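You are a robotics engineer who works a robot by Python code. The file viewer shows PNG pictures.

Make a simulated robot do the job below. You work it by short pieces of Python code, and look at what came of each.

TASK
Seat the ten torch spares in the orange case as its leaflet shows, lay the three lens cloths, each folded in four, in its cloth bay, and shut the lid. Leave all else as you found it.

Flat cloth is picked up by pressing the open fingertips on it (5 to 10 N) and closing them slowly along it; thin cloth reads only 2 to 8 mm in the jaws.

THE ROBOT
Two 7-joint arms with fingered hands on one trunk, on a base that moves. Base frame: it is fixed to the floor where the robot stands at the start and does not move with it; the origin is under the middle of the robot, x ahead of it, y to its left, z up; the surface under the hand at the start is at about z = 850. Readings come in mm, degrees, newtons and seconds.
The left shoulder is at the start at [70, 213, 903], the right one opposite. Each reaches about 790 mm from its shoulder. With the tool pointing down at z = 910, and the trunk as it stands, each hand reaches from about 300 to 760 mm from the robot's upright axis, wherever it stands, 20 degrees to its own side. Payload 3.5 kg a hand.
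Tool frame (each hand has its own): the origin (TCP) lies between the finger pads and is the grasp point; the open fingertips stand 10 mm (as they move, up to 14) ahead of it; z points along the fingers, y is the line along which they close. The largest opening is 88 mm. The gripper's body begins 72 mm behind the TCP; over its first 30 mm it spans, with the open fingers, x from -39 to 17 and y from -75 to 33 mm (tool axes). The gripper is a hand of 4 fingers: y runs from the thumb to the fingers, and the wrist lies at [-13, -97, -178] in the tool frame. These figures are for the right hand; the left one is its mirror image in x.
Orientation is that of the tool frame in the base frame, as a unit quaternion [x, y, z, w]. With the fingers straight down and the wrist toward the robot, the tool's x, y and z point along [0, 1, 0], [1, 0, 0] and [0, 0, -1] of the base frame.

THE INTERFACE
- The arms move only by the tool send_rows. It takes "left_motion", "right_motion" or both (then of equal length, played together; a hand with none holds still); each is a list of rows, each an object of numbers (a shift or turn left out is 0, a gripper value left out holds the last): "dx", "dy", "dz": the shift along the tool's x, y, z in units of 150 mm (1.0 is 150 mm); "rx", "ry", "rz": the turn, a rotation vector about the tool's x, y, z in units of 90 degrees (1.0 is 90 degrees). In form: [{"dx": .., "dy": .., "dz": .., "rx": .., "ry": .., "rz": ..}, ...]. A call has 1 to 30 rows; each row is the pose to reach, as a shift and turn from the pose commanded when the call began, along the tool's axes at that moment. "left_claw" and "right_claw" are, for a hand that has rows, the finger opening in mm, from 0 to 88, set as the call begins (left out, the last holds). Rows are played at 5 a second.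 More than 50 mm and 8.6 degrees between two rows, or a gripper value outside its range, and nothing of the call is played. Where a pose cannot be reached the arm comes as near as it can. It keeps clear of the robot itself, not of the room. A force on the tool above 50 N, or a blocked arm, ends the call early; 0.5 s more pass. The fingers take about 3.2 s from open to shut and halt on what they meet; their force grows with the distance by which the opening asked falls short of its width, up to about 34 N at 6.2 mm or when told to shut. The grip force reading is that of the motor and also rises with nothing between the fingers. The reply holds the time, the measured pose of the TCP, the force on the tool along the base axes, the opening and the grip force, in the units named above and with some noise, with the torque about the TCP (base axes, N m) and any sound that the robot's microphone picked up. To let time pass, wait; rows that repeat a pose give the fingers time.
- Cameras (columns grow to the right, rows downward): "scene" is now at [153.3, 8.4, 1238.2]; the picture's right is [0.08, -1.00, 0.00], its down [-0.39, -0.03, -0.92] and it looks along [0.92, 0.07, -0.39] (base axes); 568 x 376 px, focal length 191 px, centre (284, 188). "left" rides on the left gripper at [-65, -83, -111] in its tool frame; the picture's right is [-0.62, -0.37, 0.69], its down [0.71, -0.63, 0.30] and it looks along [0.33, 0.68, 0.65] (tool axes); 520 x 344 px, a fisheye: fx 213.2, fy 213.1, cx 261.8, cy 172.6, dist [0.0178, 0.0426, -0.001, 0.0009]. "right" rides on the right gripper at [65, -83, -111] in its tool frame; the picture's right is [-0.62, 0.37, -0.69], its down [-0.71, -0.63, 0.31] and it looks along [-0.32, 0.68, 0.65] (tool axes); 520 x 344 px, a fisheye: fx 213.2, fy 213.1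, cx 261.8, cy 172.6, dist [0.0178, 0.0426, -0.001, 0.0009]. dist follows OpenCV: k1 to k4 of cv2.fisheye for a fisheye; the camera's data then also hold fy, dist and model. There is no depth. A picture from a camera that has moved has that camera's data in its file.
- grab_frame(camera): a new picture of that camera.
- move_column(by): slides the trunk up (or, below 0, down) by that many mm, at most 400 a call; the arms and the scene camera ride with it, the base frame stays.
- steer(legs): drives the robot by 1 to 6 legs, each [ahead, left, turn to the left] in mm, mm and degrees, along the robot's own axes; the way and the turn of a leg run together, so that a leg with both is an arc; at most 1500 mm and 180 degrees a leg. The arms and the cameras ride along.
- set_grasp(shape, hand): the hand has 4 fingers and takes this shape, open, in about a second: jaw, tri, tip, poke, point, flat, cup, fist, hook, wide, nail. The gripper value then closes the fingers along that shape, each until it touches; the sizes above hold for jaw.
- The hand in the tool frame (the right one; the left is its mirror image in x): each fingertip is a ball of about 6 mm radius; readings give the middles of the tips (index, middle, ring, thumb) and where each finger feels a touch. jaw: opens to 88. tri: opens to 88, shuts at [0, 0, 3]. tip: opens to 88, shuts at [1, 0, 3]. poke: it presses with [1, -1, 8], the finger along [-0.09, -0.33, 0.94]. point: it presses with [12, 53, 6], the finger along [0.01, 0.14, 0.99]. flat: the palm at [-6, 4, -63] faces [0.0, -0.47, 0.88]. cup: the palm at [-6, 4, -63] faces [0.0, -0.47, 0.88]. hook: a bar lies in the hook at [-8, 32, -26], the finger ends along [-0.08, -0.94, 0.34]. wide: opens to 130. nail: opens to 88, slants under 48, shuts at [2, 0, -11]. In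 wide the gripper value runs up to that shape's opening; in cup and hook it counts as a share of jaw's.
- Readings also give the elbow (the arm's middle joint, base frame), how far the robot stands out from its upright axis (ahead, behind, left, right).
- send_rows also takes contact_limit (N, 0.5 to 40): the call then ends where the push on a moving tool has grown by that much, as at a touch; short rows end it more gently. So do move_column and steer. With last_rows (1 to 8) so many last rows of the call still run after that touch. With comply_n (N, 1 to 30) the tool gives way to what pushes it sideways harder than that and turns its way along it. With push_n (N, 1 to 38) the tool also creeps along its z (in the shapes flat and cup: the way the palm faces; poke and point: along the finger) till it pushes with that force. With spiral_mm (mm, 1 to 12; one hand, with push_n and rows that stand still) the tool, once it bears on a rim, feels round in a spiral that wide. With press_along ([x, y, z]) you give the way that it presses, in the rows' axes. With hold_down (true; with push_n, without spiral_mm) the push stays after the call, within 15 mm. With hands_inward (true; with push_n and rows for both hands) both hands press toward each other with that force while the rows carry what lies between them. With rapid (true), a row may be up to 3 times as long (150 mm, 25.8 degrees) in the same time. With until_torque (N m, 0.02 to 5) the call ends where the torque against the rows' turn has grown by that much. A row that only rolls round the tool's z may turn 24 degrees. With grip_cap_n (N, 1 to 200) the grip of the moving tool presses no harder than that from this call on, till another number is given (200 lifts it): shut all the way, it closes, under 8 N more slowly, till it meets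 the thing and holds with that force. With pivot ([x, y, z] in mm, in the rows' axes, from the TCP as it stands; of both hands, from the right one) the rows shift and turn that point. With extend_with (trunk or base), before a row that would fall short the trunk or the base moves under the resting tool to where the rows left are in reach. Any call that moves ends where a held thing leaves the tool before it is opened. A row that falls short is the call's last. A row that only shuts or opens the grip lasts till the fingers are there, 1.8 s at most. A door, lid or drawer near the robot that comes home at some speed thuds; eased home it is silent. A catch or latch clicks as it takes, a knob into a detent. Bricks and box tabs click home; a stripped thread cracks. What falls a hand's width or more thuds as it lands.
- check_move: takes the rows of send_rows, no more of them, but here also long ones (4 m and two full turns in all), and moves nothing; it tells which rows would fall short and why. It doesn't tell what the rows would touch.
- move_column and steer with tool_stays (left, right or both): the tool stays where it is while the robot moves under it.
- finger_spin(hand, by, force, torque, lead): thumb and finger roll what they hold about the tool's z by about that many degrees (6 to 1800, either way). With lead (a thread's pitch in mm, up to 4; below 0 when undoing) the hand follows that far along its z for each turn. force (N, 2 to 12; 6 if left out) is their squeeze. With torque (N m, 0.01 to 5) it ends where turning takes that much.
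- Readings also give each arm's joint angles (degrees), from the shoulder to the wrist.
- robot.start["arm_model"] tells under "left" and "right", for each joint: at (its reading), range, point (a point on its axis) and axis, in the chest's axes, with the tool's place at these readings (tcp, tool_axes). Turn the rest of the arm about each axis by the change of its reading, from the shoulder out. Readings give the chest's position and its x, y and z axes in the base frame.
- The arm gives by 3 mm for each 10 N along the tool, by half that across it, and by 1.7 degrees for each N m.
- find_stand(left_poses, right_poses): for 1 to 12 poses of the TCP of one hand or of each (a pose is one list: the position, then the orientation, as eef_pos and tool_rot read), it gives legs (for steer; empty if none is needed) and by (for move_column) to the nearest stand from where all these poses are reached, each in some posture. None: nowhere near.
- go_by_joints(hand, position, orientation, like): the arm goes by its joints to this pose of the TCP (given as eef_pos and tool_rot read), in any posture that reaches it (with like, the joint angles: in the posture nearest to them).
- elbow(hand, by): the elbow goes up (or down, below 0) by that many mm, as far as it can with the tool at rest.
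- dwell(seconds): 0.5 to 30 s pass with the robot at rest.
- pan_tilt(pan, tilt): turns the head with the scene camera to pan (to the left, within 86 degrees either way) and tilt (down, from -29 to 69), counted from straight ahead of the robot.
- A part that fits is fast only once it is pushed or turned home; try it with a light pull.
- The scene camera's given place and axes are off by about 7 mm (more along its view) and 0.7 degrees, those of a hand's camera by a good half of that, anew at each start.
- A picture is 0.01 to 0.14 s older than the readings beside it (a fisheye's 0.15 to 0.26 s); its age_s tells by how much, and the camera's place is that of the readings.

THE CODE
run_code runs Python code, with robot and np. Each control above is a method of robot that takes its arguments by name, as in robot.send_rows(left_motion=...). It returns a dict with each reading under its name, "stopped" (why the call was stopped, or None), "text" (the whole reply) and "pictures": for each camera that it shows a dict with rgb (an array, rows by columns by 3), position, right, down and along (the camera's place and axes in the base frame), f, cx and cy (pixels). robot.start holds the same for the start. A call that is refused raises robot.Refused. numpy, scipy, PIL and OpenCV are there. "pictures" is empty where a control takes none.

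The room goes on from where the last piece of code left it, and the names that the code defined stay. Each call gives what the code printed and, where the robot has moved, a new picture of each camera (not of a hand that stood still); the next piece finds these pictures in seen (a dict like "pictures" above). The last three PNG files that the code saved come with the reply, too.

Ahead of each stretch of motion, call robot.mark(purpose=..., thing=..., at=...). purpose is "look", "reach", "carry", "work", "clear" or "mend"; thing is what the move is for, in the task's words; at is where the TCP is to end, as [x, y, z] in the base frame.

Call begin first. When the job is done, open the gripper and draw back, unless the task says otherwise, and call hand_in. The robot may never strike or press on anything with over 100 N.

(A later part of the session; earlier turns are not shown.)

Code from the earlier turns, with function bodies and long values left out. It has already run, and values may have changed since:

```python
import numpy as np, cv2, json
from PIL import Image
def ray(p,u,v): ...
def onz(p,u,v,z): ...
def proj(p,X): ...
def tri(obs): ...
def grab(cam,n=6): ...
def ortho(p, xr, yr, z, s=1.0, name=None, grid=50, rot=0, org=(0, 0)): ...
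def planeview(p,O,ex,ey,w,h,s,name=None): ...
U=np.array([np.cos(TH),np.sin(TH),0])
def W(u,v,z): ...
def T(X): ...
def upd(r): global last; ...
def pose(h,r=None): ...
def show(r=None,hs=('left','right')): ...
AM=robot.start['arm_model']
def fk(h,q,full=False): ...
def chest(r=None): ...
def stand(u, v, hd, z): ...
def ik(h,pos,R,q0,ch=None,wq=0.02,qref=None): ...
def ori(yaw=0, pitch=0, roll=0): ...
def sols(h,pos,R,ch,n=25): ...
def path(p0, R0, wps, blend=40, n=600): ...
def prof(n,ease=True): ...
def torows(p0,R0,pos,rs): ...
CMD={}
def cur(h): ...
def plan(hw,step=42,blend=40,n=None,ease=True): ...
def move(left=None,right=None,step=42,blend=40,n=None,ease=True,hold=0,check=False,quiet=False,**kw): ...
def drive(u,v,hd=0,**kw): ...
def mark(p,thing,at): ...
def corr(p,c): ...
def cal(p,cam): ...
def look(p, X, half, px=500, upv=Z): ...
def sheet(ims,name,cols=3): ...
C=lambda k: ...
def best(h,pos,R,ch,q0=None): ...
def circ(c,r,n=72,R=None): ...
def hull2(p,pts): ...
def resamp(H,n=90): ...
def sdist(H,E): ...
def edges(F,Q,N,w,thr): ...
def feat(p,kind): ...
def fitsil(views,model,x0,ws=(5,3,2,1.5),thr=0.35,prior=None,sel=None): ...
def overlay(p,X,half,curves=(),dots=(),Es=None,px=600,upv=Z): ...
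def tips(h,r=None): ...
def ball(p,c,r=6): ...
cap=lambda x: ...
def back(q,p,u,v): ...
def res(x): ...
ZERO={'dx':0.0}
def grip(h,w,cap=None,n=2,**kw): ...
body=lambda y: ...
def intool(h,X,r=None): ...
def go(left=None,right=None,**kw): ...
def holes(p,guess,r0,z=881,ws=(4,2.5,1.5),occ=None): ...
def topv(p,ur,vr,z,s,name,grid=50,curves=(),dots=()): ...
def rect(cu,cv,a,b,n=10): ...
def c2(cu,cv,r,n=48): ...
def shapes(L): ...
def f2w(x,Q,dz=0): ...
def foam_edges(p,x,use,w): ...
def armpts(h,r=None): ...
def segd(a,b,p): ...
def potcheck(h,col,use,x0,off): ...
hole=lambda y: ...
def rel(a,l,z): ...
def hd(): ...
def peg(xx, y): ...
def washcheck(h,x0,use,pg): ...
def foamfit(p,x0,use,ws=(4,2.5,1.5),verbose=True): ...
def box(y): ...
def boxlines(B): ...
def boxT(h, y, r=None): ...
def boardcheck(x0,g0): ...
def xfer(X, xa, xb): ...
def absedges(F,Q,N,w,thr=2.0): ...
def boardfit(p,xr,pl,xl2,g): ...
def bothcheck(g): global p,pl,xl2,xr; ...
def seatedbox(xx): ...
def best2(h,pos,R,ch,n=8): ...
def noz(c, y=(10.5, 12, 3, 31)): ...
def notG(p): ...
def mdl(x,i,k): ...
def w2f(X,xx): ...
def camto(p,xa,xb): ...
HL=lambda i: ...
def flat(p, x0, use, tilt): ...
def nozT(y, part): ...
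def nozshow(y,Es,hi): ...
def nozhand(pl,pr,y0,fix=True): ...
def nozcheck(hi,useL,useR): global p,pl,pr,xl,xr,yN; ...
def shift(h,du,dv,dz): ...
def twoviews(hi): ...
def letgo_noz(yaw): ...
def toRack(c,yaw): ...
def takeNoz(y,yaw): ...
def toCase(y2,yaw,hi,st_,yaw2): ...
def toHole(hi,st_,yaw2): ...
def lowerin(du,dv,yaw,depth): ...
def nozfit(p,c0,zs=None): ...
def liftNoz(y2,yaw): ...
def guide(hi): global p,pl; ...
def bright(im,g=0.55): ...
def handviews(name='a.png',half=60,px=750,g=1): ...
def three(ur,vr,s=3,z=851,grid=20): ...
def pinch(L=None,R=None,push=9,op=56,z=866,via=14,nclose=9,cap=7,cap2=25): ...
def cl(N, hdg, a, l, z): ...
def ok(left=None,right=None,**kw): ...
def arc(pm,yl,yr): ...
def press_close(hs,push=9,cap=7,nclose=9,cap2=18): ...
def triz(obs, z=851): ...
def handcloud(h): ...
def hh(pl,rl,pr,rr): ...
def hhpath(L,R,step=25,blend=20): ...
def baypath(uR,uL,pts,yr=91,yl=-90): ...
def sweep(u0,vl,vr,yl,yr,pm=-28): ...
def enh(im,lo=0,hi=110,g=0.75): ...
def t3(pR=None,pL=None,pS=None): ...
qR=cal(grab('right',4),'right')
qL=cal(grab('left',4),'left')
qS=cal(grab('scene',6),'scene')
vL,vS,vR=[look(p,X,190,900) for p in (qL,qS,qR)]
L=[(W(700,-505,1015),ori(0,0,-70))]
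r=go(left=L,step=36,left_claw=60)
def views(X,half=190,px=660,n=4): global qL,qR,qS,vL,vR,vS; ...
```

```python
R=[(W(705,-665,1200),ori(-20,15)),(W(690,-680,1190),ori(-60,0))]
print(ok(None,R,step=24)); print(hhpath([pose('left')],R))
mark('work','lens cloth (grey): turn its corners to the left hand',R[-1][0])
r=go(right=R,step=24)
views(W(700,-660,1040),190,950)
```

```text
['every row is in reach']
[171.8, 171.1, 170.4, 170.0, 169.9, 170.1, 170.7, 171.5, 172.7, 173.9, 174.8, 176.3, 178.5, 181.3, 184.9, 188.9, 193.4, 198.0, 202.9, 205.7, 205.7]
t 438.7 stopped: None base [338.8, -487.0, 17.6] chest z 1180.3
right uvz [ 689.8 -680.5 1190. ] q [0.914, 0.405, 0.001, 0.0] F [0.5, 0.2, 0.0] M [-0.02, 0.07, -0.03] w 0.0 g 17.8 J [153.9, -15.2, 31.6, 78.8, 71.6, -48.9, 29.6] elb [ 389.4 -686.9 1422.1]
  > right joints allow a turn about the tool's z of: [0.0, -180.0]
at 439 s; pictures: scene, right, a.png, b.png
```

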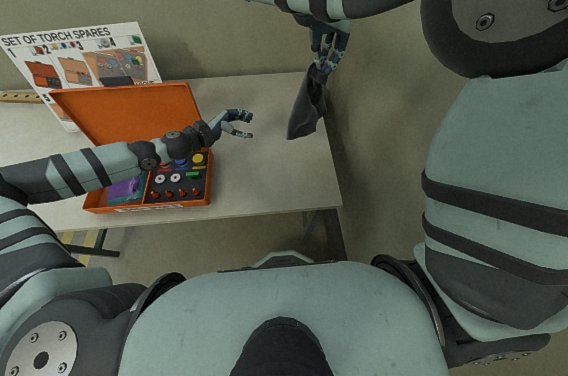

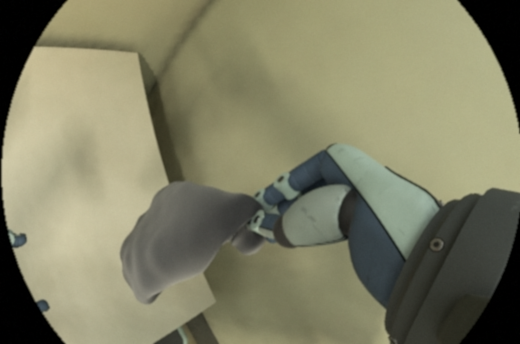

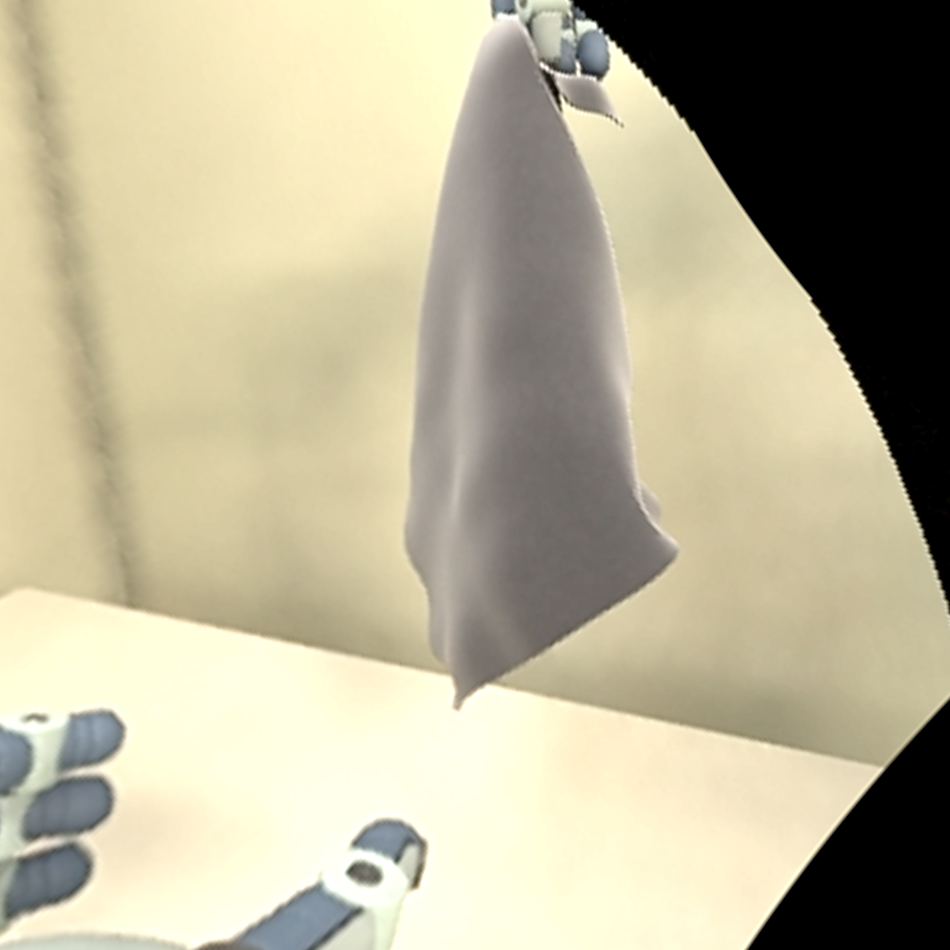

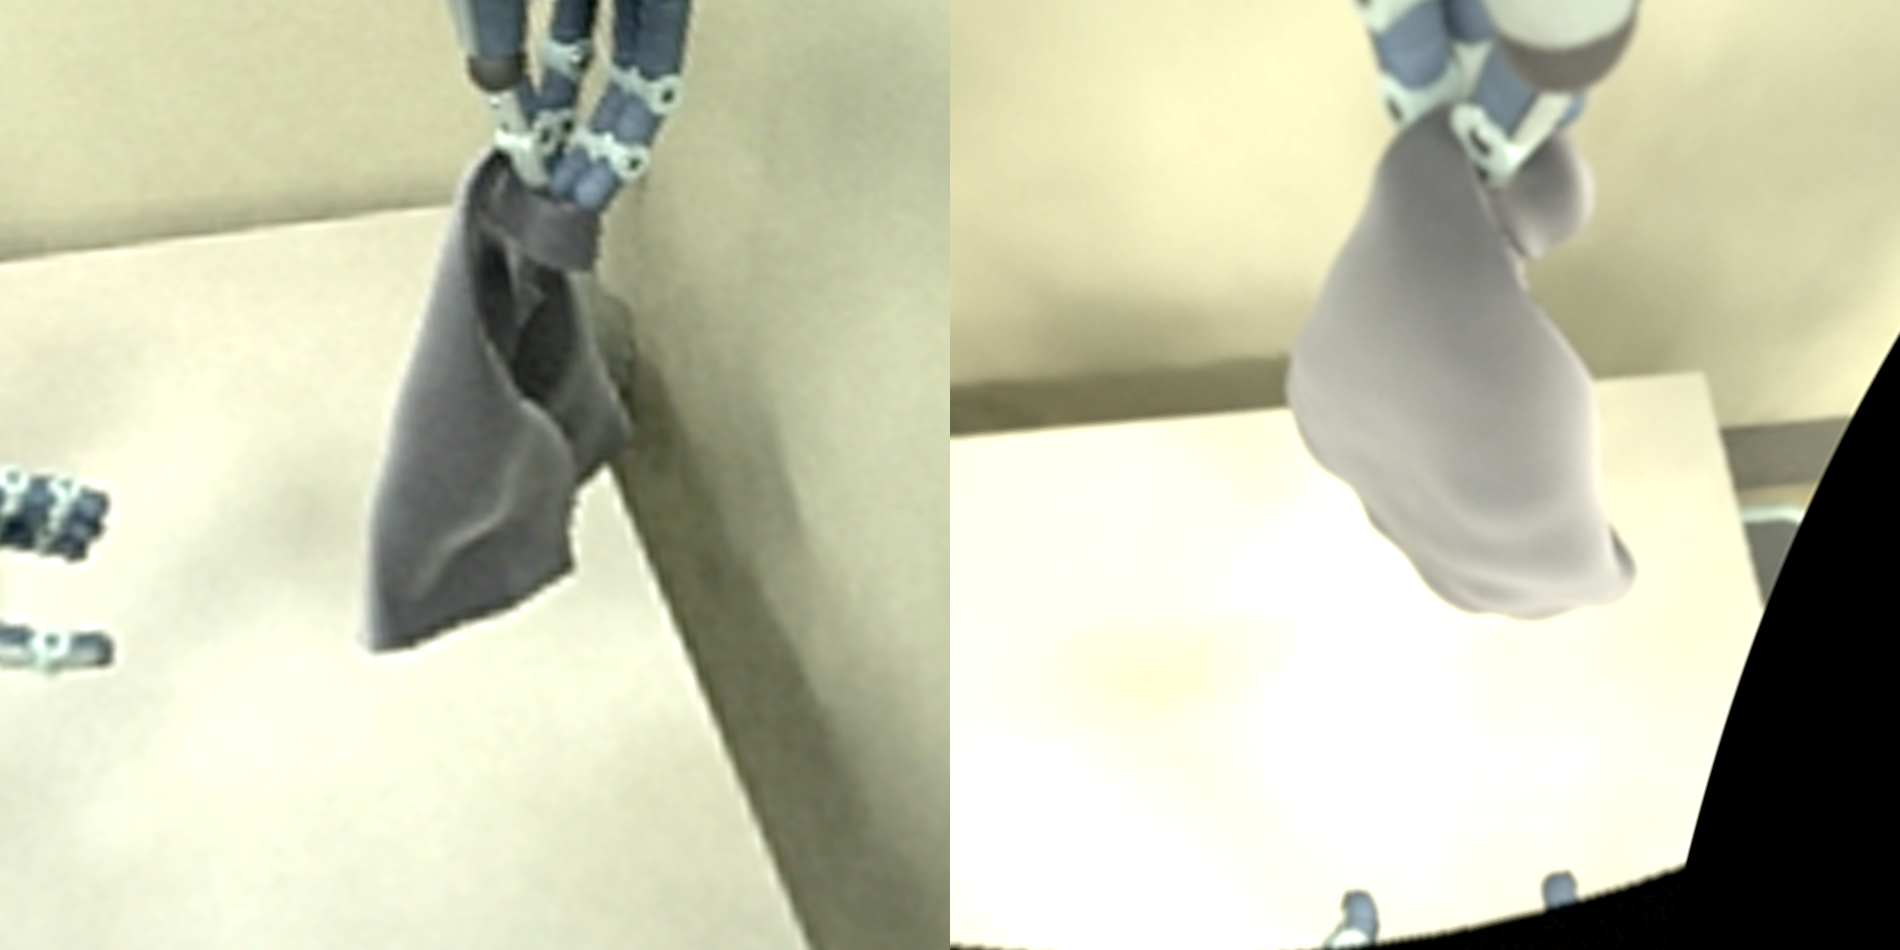

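```python
print('corner?',t3((685,570),(678,550),(575,570)))
print('corner? LS',t3(None,(678,550),(575,570)))
print('corner? LR',t3((685,570),(678,550),None))
print('bottom LS',t3(None,(457,708),(370,650)))
print('roll LS',t3(None,(678,550),(370,650)))
print('bump LS',t3(None,(660,515),(575,570)), t3((665,535),(660,515),(575,570)))
print([T(p['position']) for p in (qL,qS,qR)])
X=W(660,-670,1000)
views(X,100,950,n=10)
```

```text
corner? (array([ 624. , -646.1, 1038.6]), [31.3, 13.2, 39.4])
corner? LS (array([ 633.1, -682.1, 1024.1]), [18.0, 18.0])
corner? LR (array([ 620.9, -615.1, 1037.2]), [1.6, 1.6])
bottom LS (array([ 687. , -611.6,  964. ]), [4.0, 4.0])
roll LS (array([ 619.2, -604.3, 1042.3]), [0.0, 0.0])
bump LS (array([ 636.3, -684.1, 1031.2]), [10.5, 10.5]) (array([ 629.2, -654.9, 1040.7]), [26.0, 6.7, 29.8])
[array([ 616. , -425. , 1116.6]), array([ 294.7, -571.4, 1446.6]), array([ 708. , -575.8, 1304.9])]
at 439 s; pictures: a.png, b.png
```

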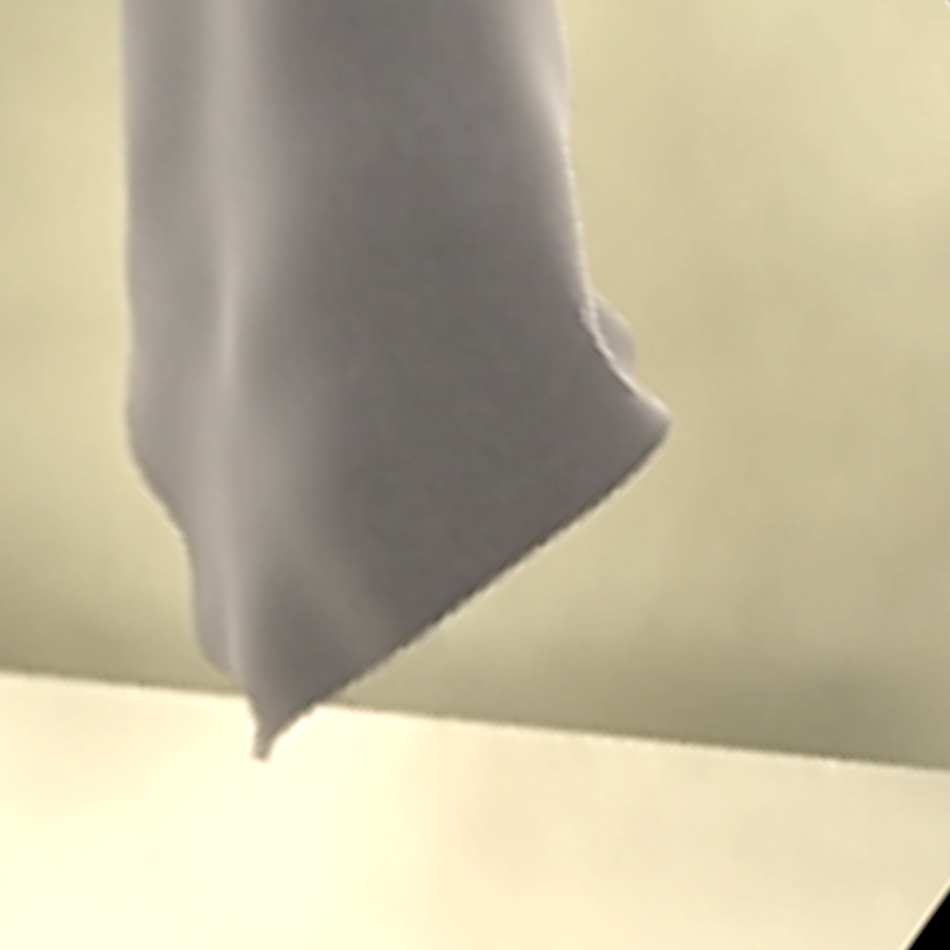

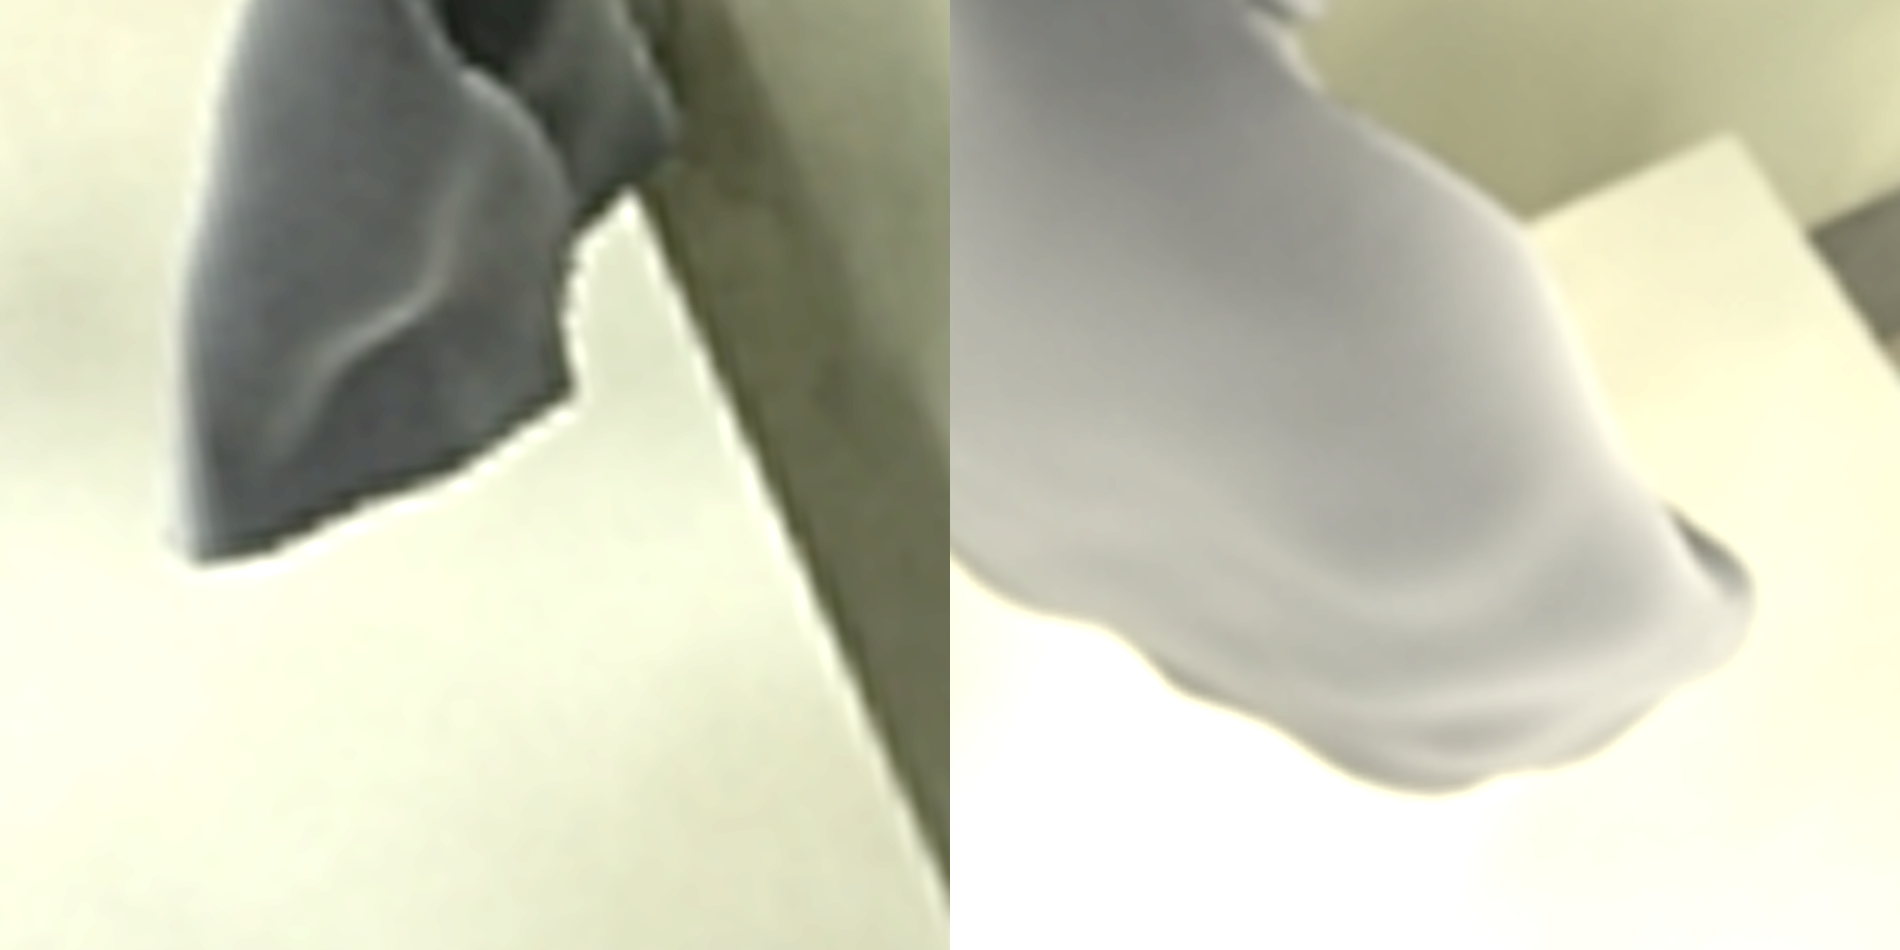

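```python
def along(p,px,py,zs): 
    return [T(onz(p,px,py,z)).round().tolist() for z in zs]
print('scene corner',along(vS,577,395,(1040,1020,1000,980,960)))
print('scene right roll',along(vS,678,140,(1060,1040,1020,1000,980,960)))
print('scene inner edge hides',along(vS,577,238,(1040,1020,1000,980,960,940,920)))
print('scene roll end',along(vS,200,565,(1040,1020)))
print('left far roll',along(vL,130,440,(1060,1040,1020,1000,980)))
print('left bottom',along(vL,262,758,(960,940,920,900,880)))
print('left bump',along(vL,635,355,(1040,1030,1020)))
print('LS far roll',t3(None,(130,440),(678,140)))
print('right far roll')
views(W(700,-660,1040),190,950)
print(along(vR,340,385,(1060,1040,1020,1000,980)))
print('LR far roll',t3((340,385),(407,540),None), t3((340,385),(407,540),(630,440)))
```

```text
scene corner [[642.0, -686.0, 1040.0], [659.0, -692.0, 1020.0], [676.0, -697.0, 1000.0], [693.0, -703.0, 980.0], [710.0, -708.0, 960.0]]
scene right roll [[686.0, -720.0, 1060.0], [706.0, -727.0, 1040.0], [727.0, -735.0, 1020.0], [747.0, -743.0, 1000.0], [767.0, -750.0, 980.0], [788.0, -758.0, 960.0]]
scene inner edge hides [[684.0, -698.0, 1040.0], [703.0, -704.0, 1020.0], [722.0, -711.0, 1000.0], [741.0, -717.0, 980.0], [760.0, -723.0, 960.0], [779.0, -729.0, 940.0], [798.0, -736.0, 920.0]]
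scene roll end [[619.0, -606.0, 1040.0], [635.0, -608.0, 1020.0]]
left far roll [[676.0, -546.0, 1060.0], [697.0, -589.0, 1040.0], [718.0, -632.0, 1020.0], [739.0, -674.0, 1000.0], [760.0, -717.0, 980.0]]
left bottom [[693.0, -620.0, 960.0], [703.0, -645.0, 940.0], [712.0, -670.0, 920.0], [722.0, -694.0, 900.0], [732.0, -719.0, 880.0]]
left bump [[626.0, -639.0, 1040.0], [628.0, -667.0, 1030.0], [629.0, -694.0, 1020.0]]
LS far roll (array([ 780.9, -756.2,  963.3]), [2.2, 2.2])
right far roll
[[749.0, -695.0, 1060.0], [752.0, -705.0, 1040.0], [756.0, -714.0, 1020.0], [759.0, -724.0, 1000.0], [762.0, -734.0, 980.0]]
LR far roll (array([ 765.6, -735.9,  973. ]), [2.4, 2.4]) (array([ 768.9, -744.2,  971.2]), [7.2, 3.5, 8.5])
at 439 s; pictures: a.png, b.png
```

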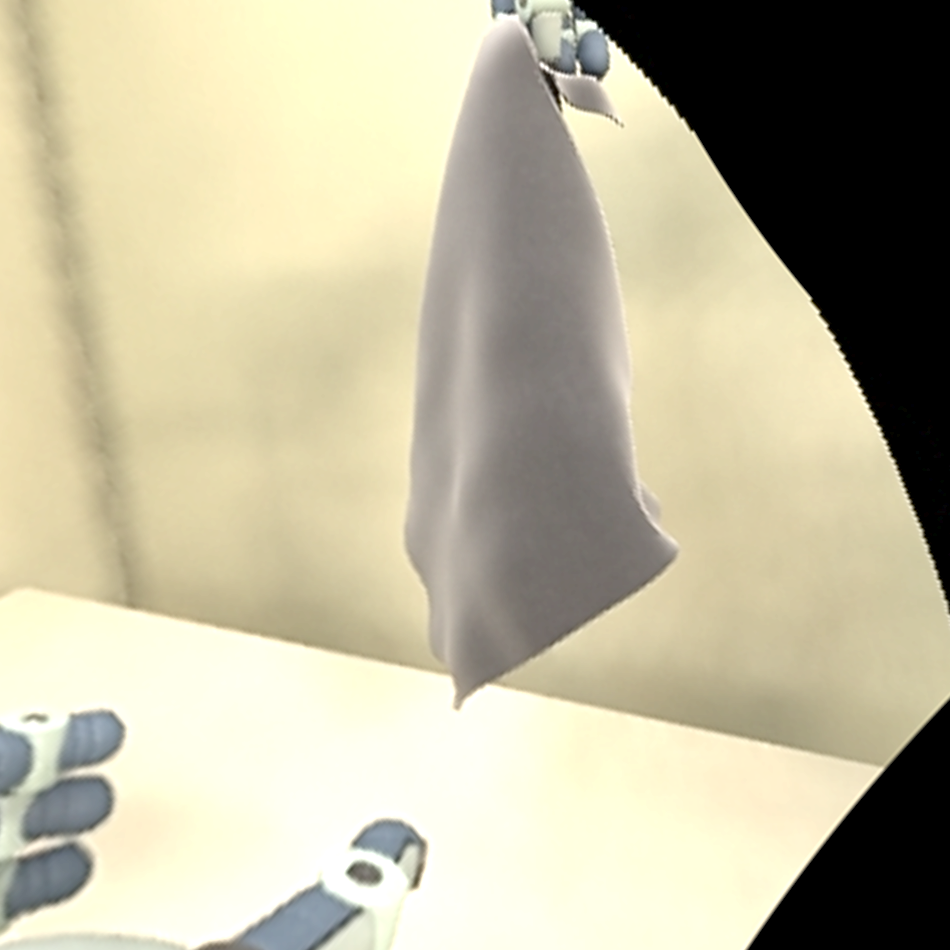

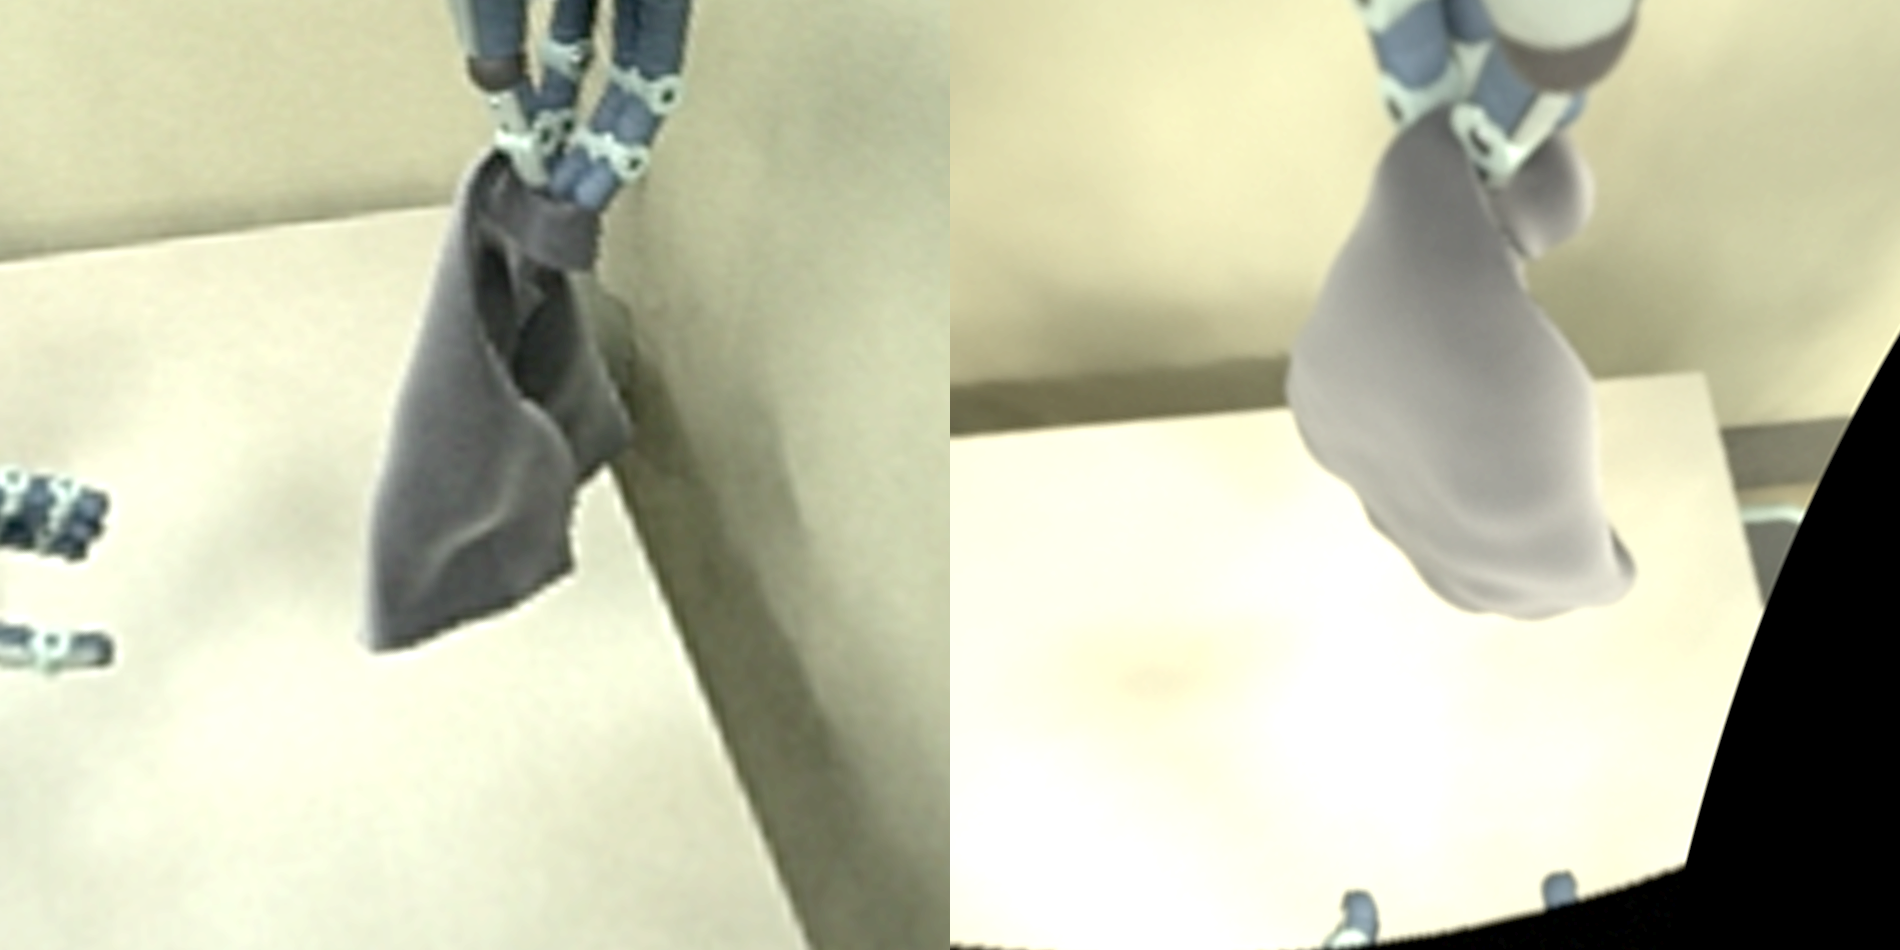

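```python
R=[(W(685,-680,1190),ori(0,0)),(W(680,-680,1190),ori(65,0)),(W(675,-680,1190),ori(130,0))]
print(ok(None,R,step=40))
mark('work','lens cloth (grey): turn its corner to the left hand',R[-1][0])
r=go(right=R,step=40)
views(W(690,-660,1040),190,950,n=2)
```

```text
["right hand would fall short: row 27, 28, 29 (row 27: the arm would meet the robot's body; short by 0.0 mm and 172.0 degrees; another posture of the arm reaches the last pose; with extend_with the robot looks for a place from which the rows are in reach)"]
Traceback (most recent call last):
  File "code141", line 4, in <module>
    r=go(right=R,step=40)
  File "code21", line 6, in go
    if 'every row is in reach' not in t: raise RuntimeError(t)
                                         ^^^^^^^^^^^^^^^^^^^^^
RuntimeError: right hand would fall short: row 27, 28, 29 (row 27: the arm would meet the robot's body; short by 0.0 mm and 172.0 degrees; another posture of the arm reaches the last pose; with extend_with the robot looks for a place from which the rows are in reach)
right fingertips at the last pose, as now bent (base frame): [[844.0, -445.0, 1186.0], [856.0, -435.0, 1188.0], [864.0, -424.0, 1189.0], [854.0, -443.0, 1188.0]]
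at 439 s; pictures: scene
```

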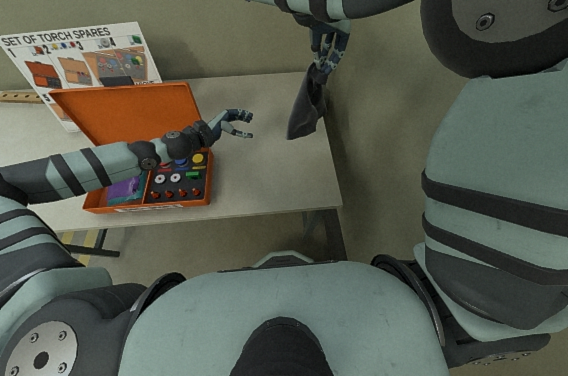

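```python
N=24; f=(1-np.cos(np.linspace(0,np.pi,N+1)[1:]))/2
rows=[dict(ZERO,rz=float(-190*k/90)) for k in f]
t=robot.check_move(right_motion=rows)['text']; print(t)
if 'every row is in reach' in t:
    r=upd(robot.send_rows(right_motion=rows)); CMD.clear(); show(r,('right',))
    views(W(690,-660,1040),190,950,n=2)
```

```text
every row is in reach
right fingertips at the last pose, as now bent (base frame): [[858.0, -441.0, 1186.0], [870.0, -431.0, 1188.0], [878.0, -420.0, 1189.0], [869.0, -439.0, 1188.0]]
t 441.7 stopped: stopped in row 12 (right hand): the arm was blocked (forearm on something outside); the commanded pose is now the measured one base [338.8, -487.0, 17.6] chest z 1180.3
right uvz [ 689.7 -680.7 1190. ] q [0.521, 0.854, -0.001, -0.002] F [0.6, 0.5, -0.1] M [-0.07, 0.07, -0.01] w 0.0 g 18.4 J [162.3, 16.4, 35.6, 104.1, 35.3, -24.7, -13.6] elb [ 353.6 -845.5 1447.9]
  > right joints allow a turn about the tool's z of: [70.0, -110.0]
  > the right forearm leant on something, up to 25 N
  > stops so far: 1
  > stopped in row 12 (right hand): the arm was blocked (forearm on something outside); the commanded pose is now the measured one
at 445 s; pictures: scene, right, a.png, b.png
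```

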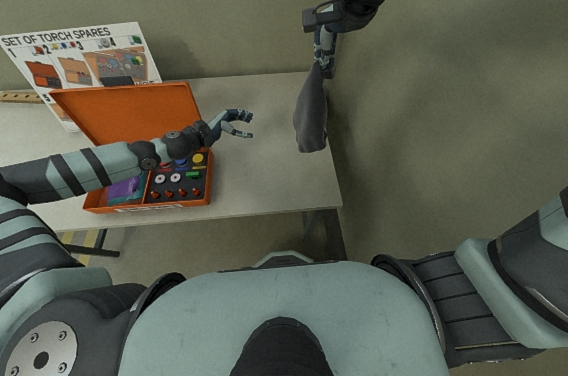

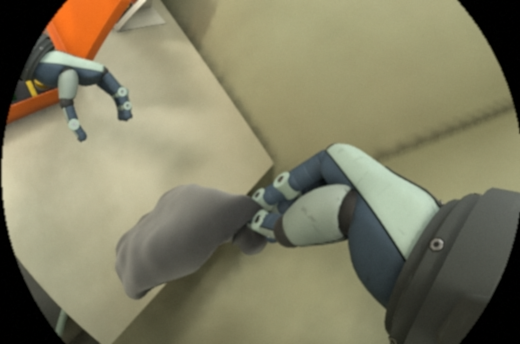

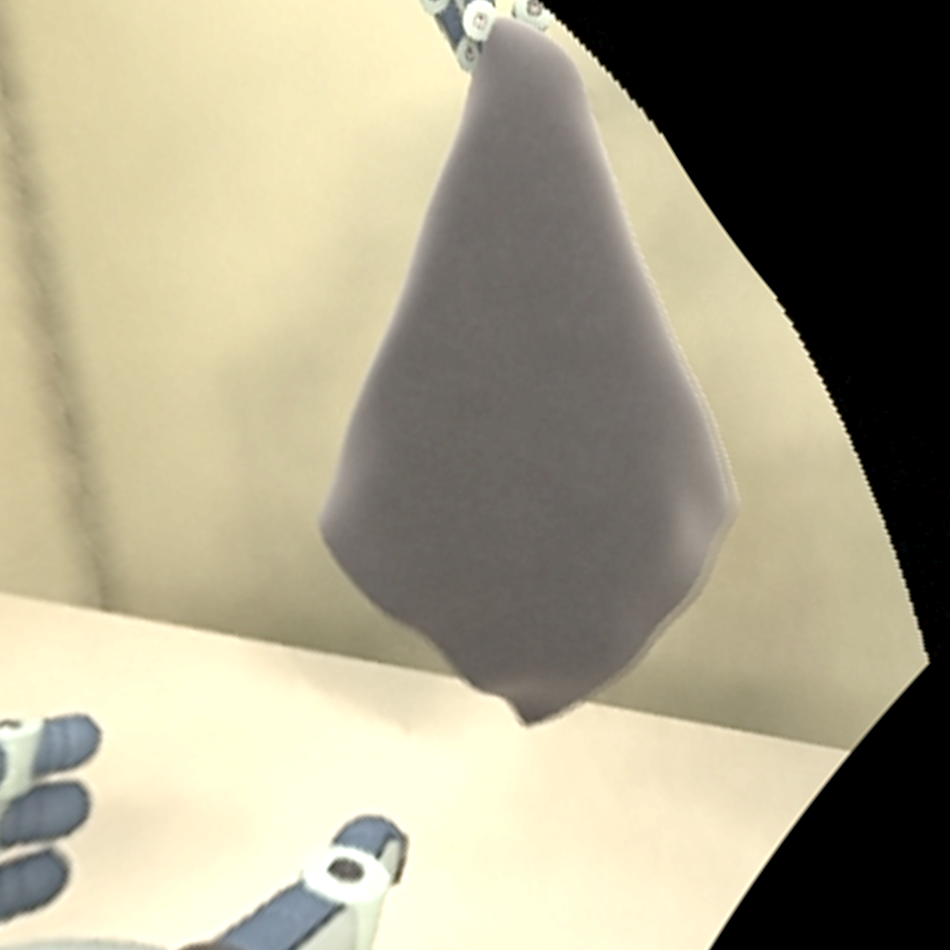

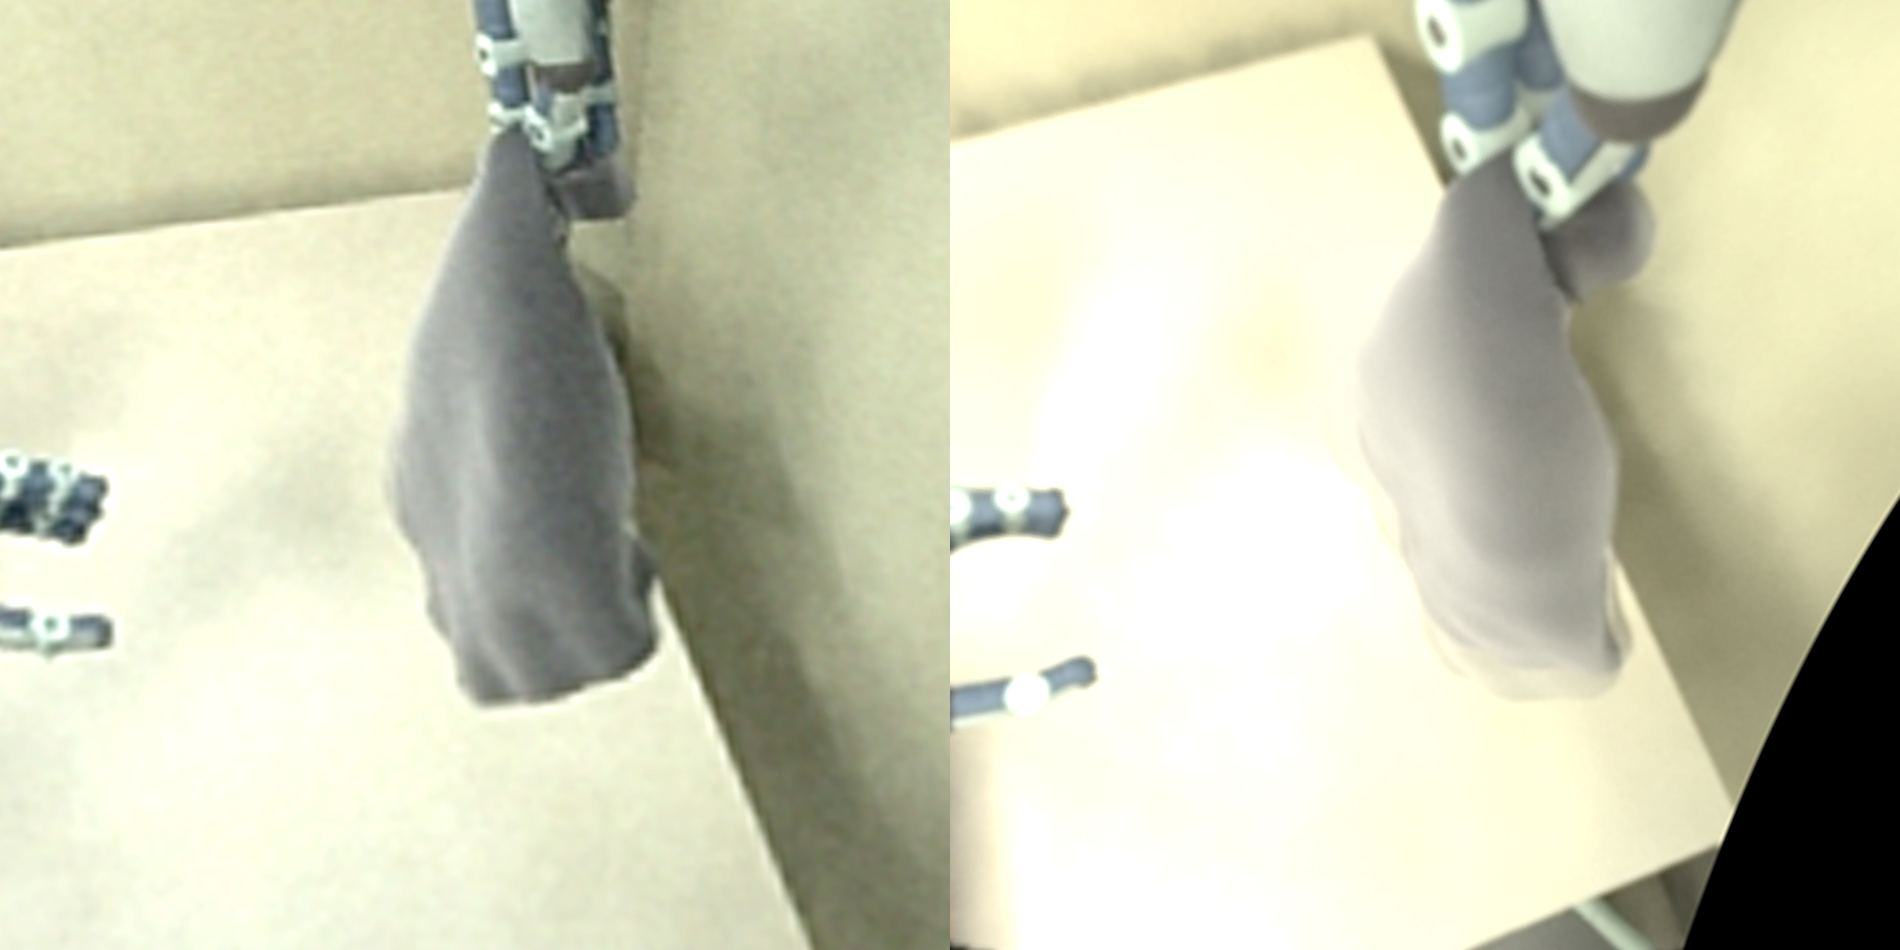

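```python
print(r['text'][-900:])
mark('mend','see what the right forearm met',pose('right')[0])
r=upd(robot.pan_tilt(pan=-55,tilt=15))
qS=cal(grab('scene',4),'scene'); Image.fromarray(qS['rgb']).resize((1420,940),Image.BICUBIC).save('a.png')
print([T(p).round().tolist() for p in armpts('right')])
```

```text
521, 0.854, -0.001, -0.002]
right_force: [0.6, 0.5, -0.1]
right_moment: [-0.07, 0.07, -0.01]
right_gripper_width: 0.0
right_grip_force: 18.4
right_shape: jaw
right_fingertips: [[5.1, 3.6, 3.5], [-11.0, 0.0, 2.2], [-22.8, -1.6, 0.5], [-3.3, -2.7, 2.1]]
right_joint angles: [162.3, 16.4, 35.6, 104.1, 35.3, -24.7, -13.6]
right_elbow: [593.9, -698.0, 1447.9]
right joints allow a turn about the tool's z of: [70.0, -110.0]
the right forearm leant on something, up to 25 N
trunk travel left (down, up): [-744.0, 96.0]
robot x, y, heading: [338.8, -487.0, 17.6]
stands out: [590.0, 260.0, 520.0, 350.0]
chest position: [340.7, -483.1, 1180.3]
chest axes: [[0.9529, 0.3034, -0.0029], [-0.3034, 0.9529, -0.0016], [0.0023, 0.0024, 1.0]]
head pan, tilt: [-5.0, 66.0]
stops so far: 1
stopped in row 12 (right hand): the arm was blocked (forearm on something outside); the commanded pose is now the measured one
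[[17.0, -751.0, 1181.0], [-3.0, -815.0, 1181.0], [14.0, -847.0, 1262.0], [81.0, -912.0, 1448.0], [288.0, -841.0, 1404.0], [350.0, -857.0, 1369.0], [382.0, -861.0, 1325.0]]
at 447 s; pictures: scene, a.png
```

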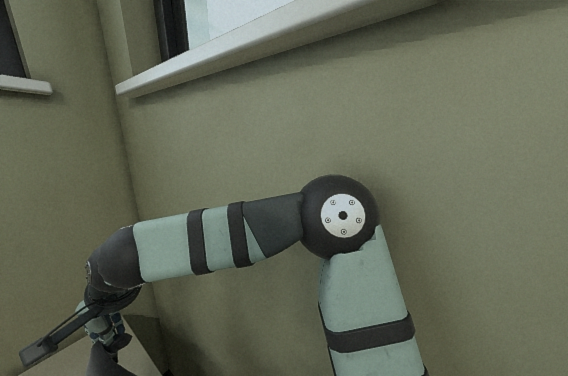

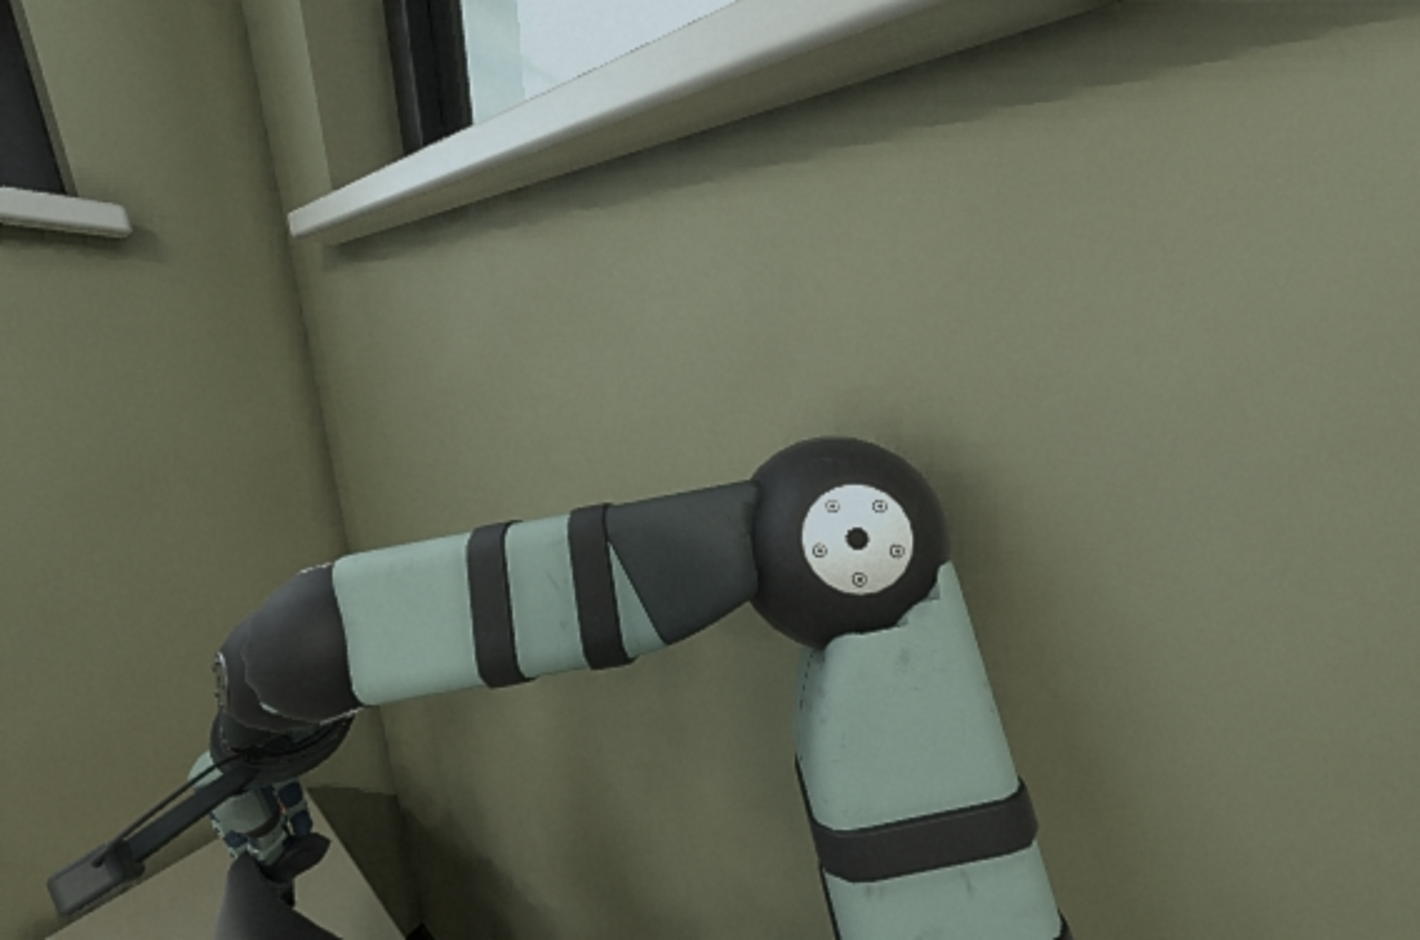

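```python
for px in ((330/2.5,470/2.5),(400/2.5,800/2.5)):
    o,d=ray(qS,*px); k=(1188-o@U)/(d@U); print('room corner',T(o+k*d))
mark('carry','lens cloth (grey): to the free left half of the table',W(645,155,1245))
r=drive(132,-420,0); show(r,('right',))
r=upd(robot.pan_tilt(pan=-5,tilt=66))
r=upd(robot.move_column(by=55)); CMD.clear(); show(r,('left','right'))
views(W(650,-520,1090),220,950,n=2)
```

```text
room corner [1188.  -895.6 1342.9]
room corner [1188.  -903.1  691.9]
stand [ 133.7 -419.2] 0.0 stopped None
t 448.6 stopped: None base [254.8, -358.7, 17.7] chest z 1180.2
right uvz [ 648.2 -533.6 1190. ] q [0.521, 0.854, -0.001, -0.002] F [0.2, -0.1, -0.3] M [0.02, 0.02, 0.01] w 0.0 g 18.5 J [162.3, 16.2, 35.7, 103.9, 35.4, -24.8, -13.5] elb [ 312.6 -698.1 1448.1]
  > stops so far: 1
t 452.0 stopped: None base [254.8, -358.7, 17.7] chest z 1235.6
left uvz [ 657.9 -358.2 1069.9] q [0.485, 0.662, -0.337, 0.462] F [-1.4, 1.9, -1.5] M [-0.22, -0.21, -0.06] w 60.5 g 0.2 J [94.6, 55.9, 60.5, 112.7, -9.4, 5.0, -19.0] elb [ 388.7   23.8 1237.1]
right uvz [ 648.3 -534.  1244. ] q [0.521, 0.854, -0.002, -0.002] F [0.4, -0.2, -0.3] M [0.03, 0.04, 0.02] w 0.0 g 18.3 J [162.3, 16.3, 35.6, 104.2, 35.2, -24.6, -13.4] elb [ 312.3 -699.2 1502.9]
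  > stops so far: 1
at 455 s; pictures: scene, right, left, a.png, b.png
```

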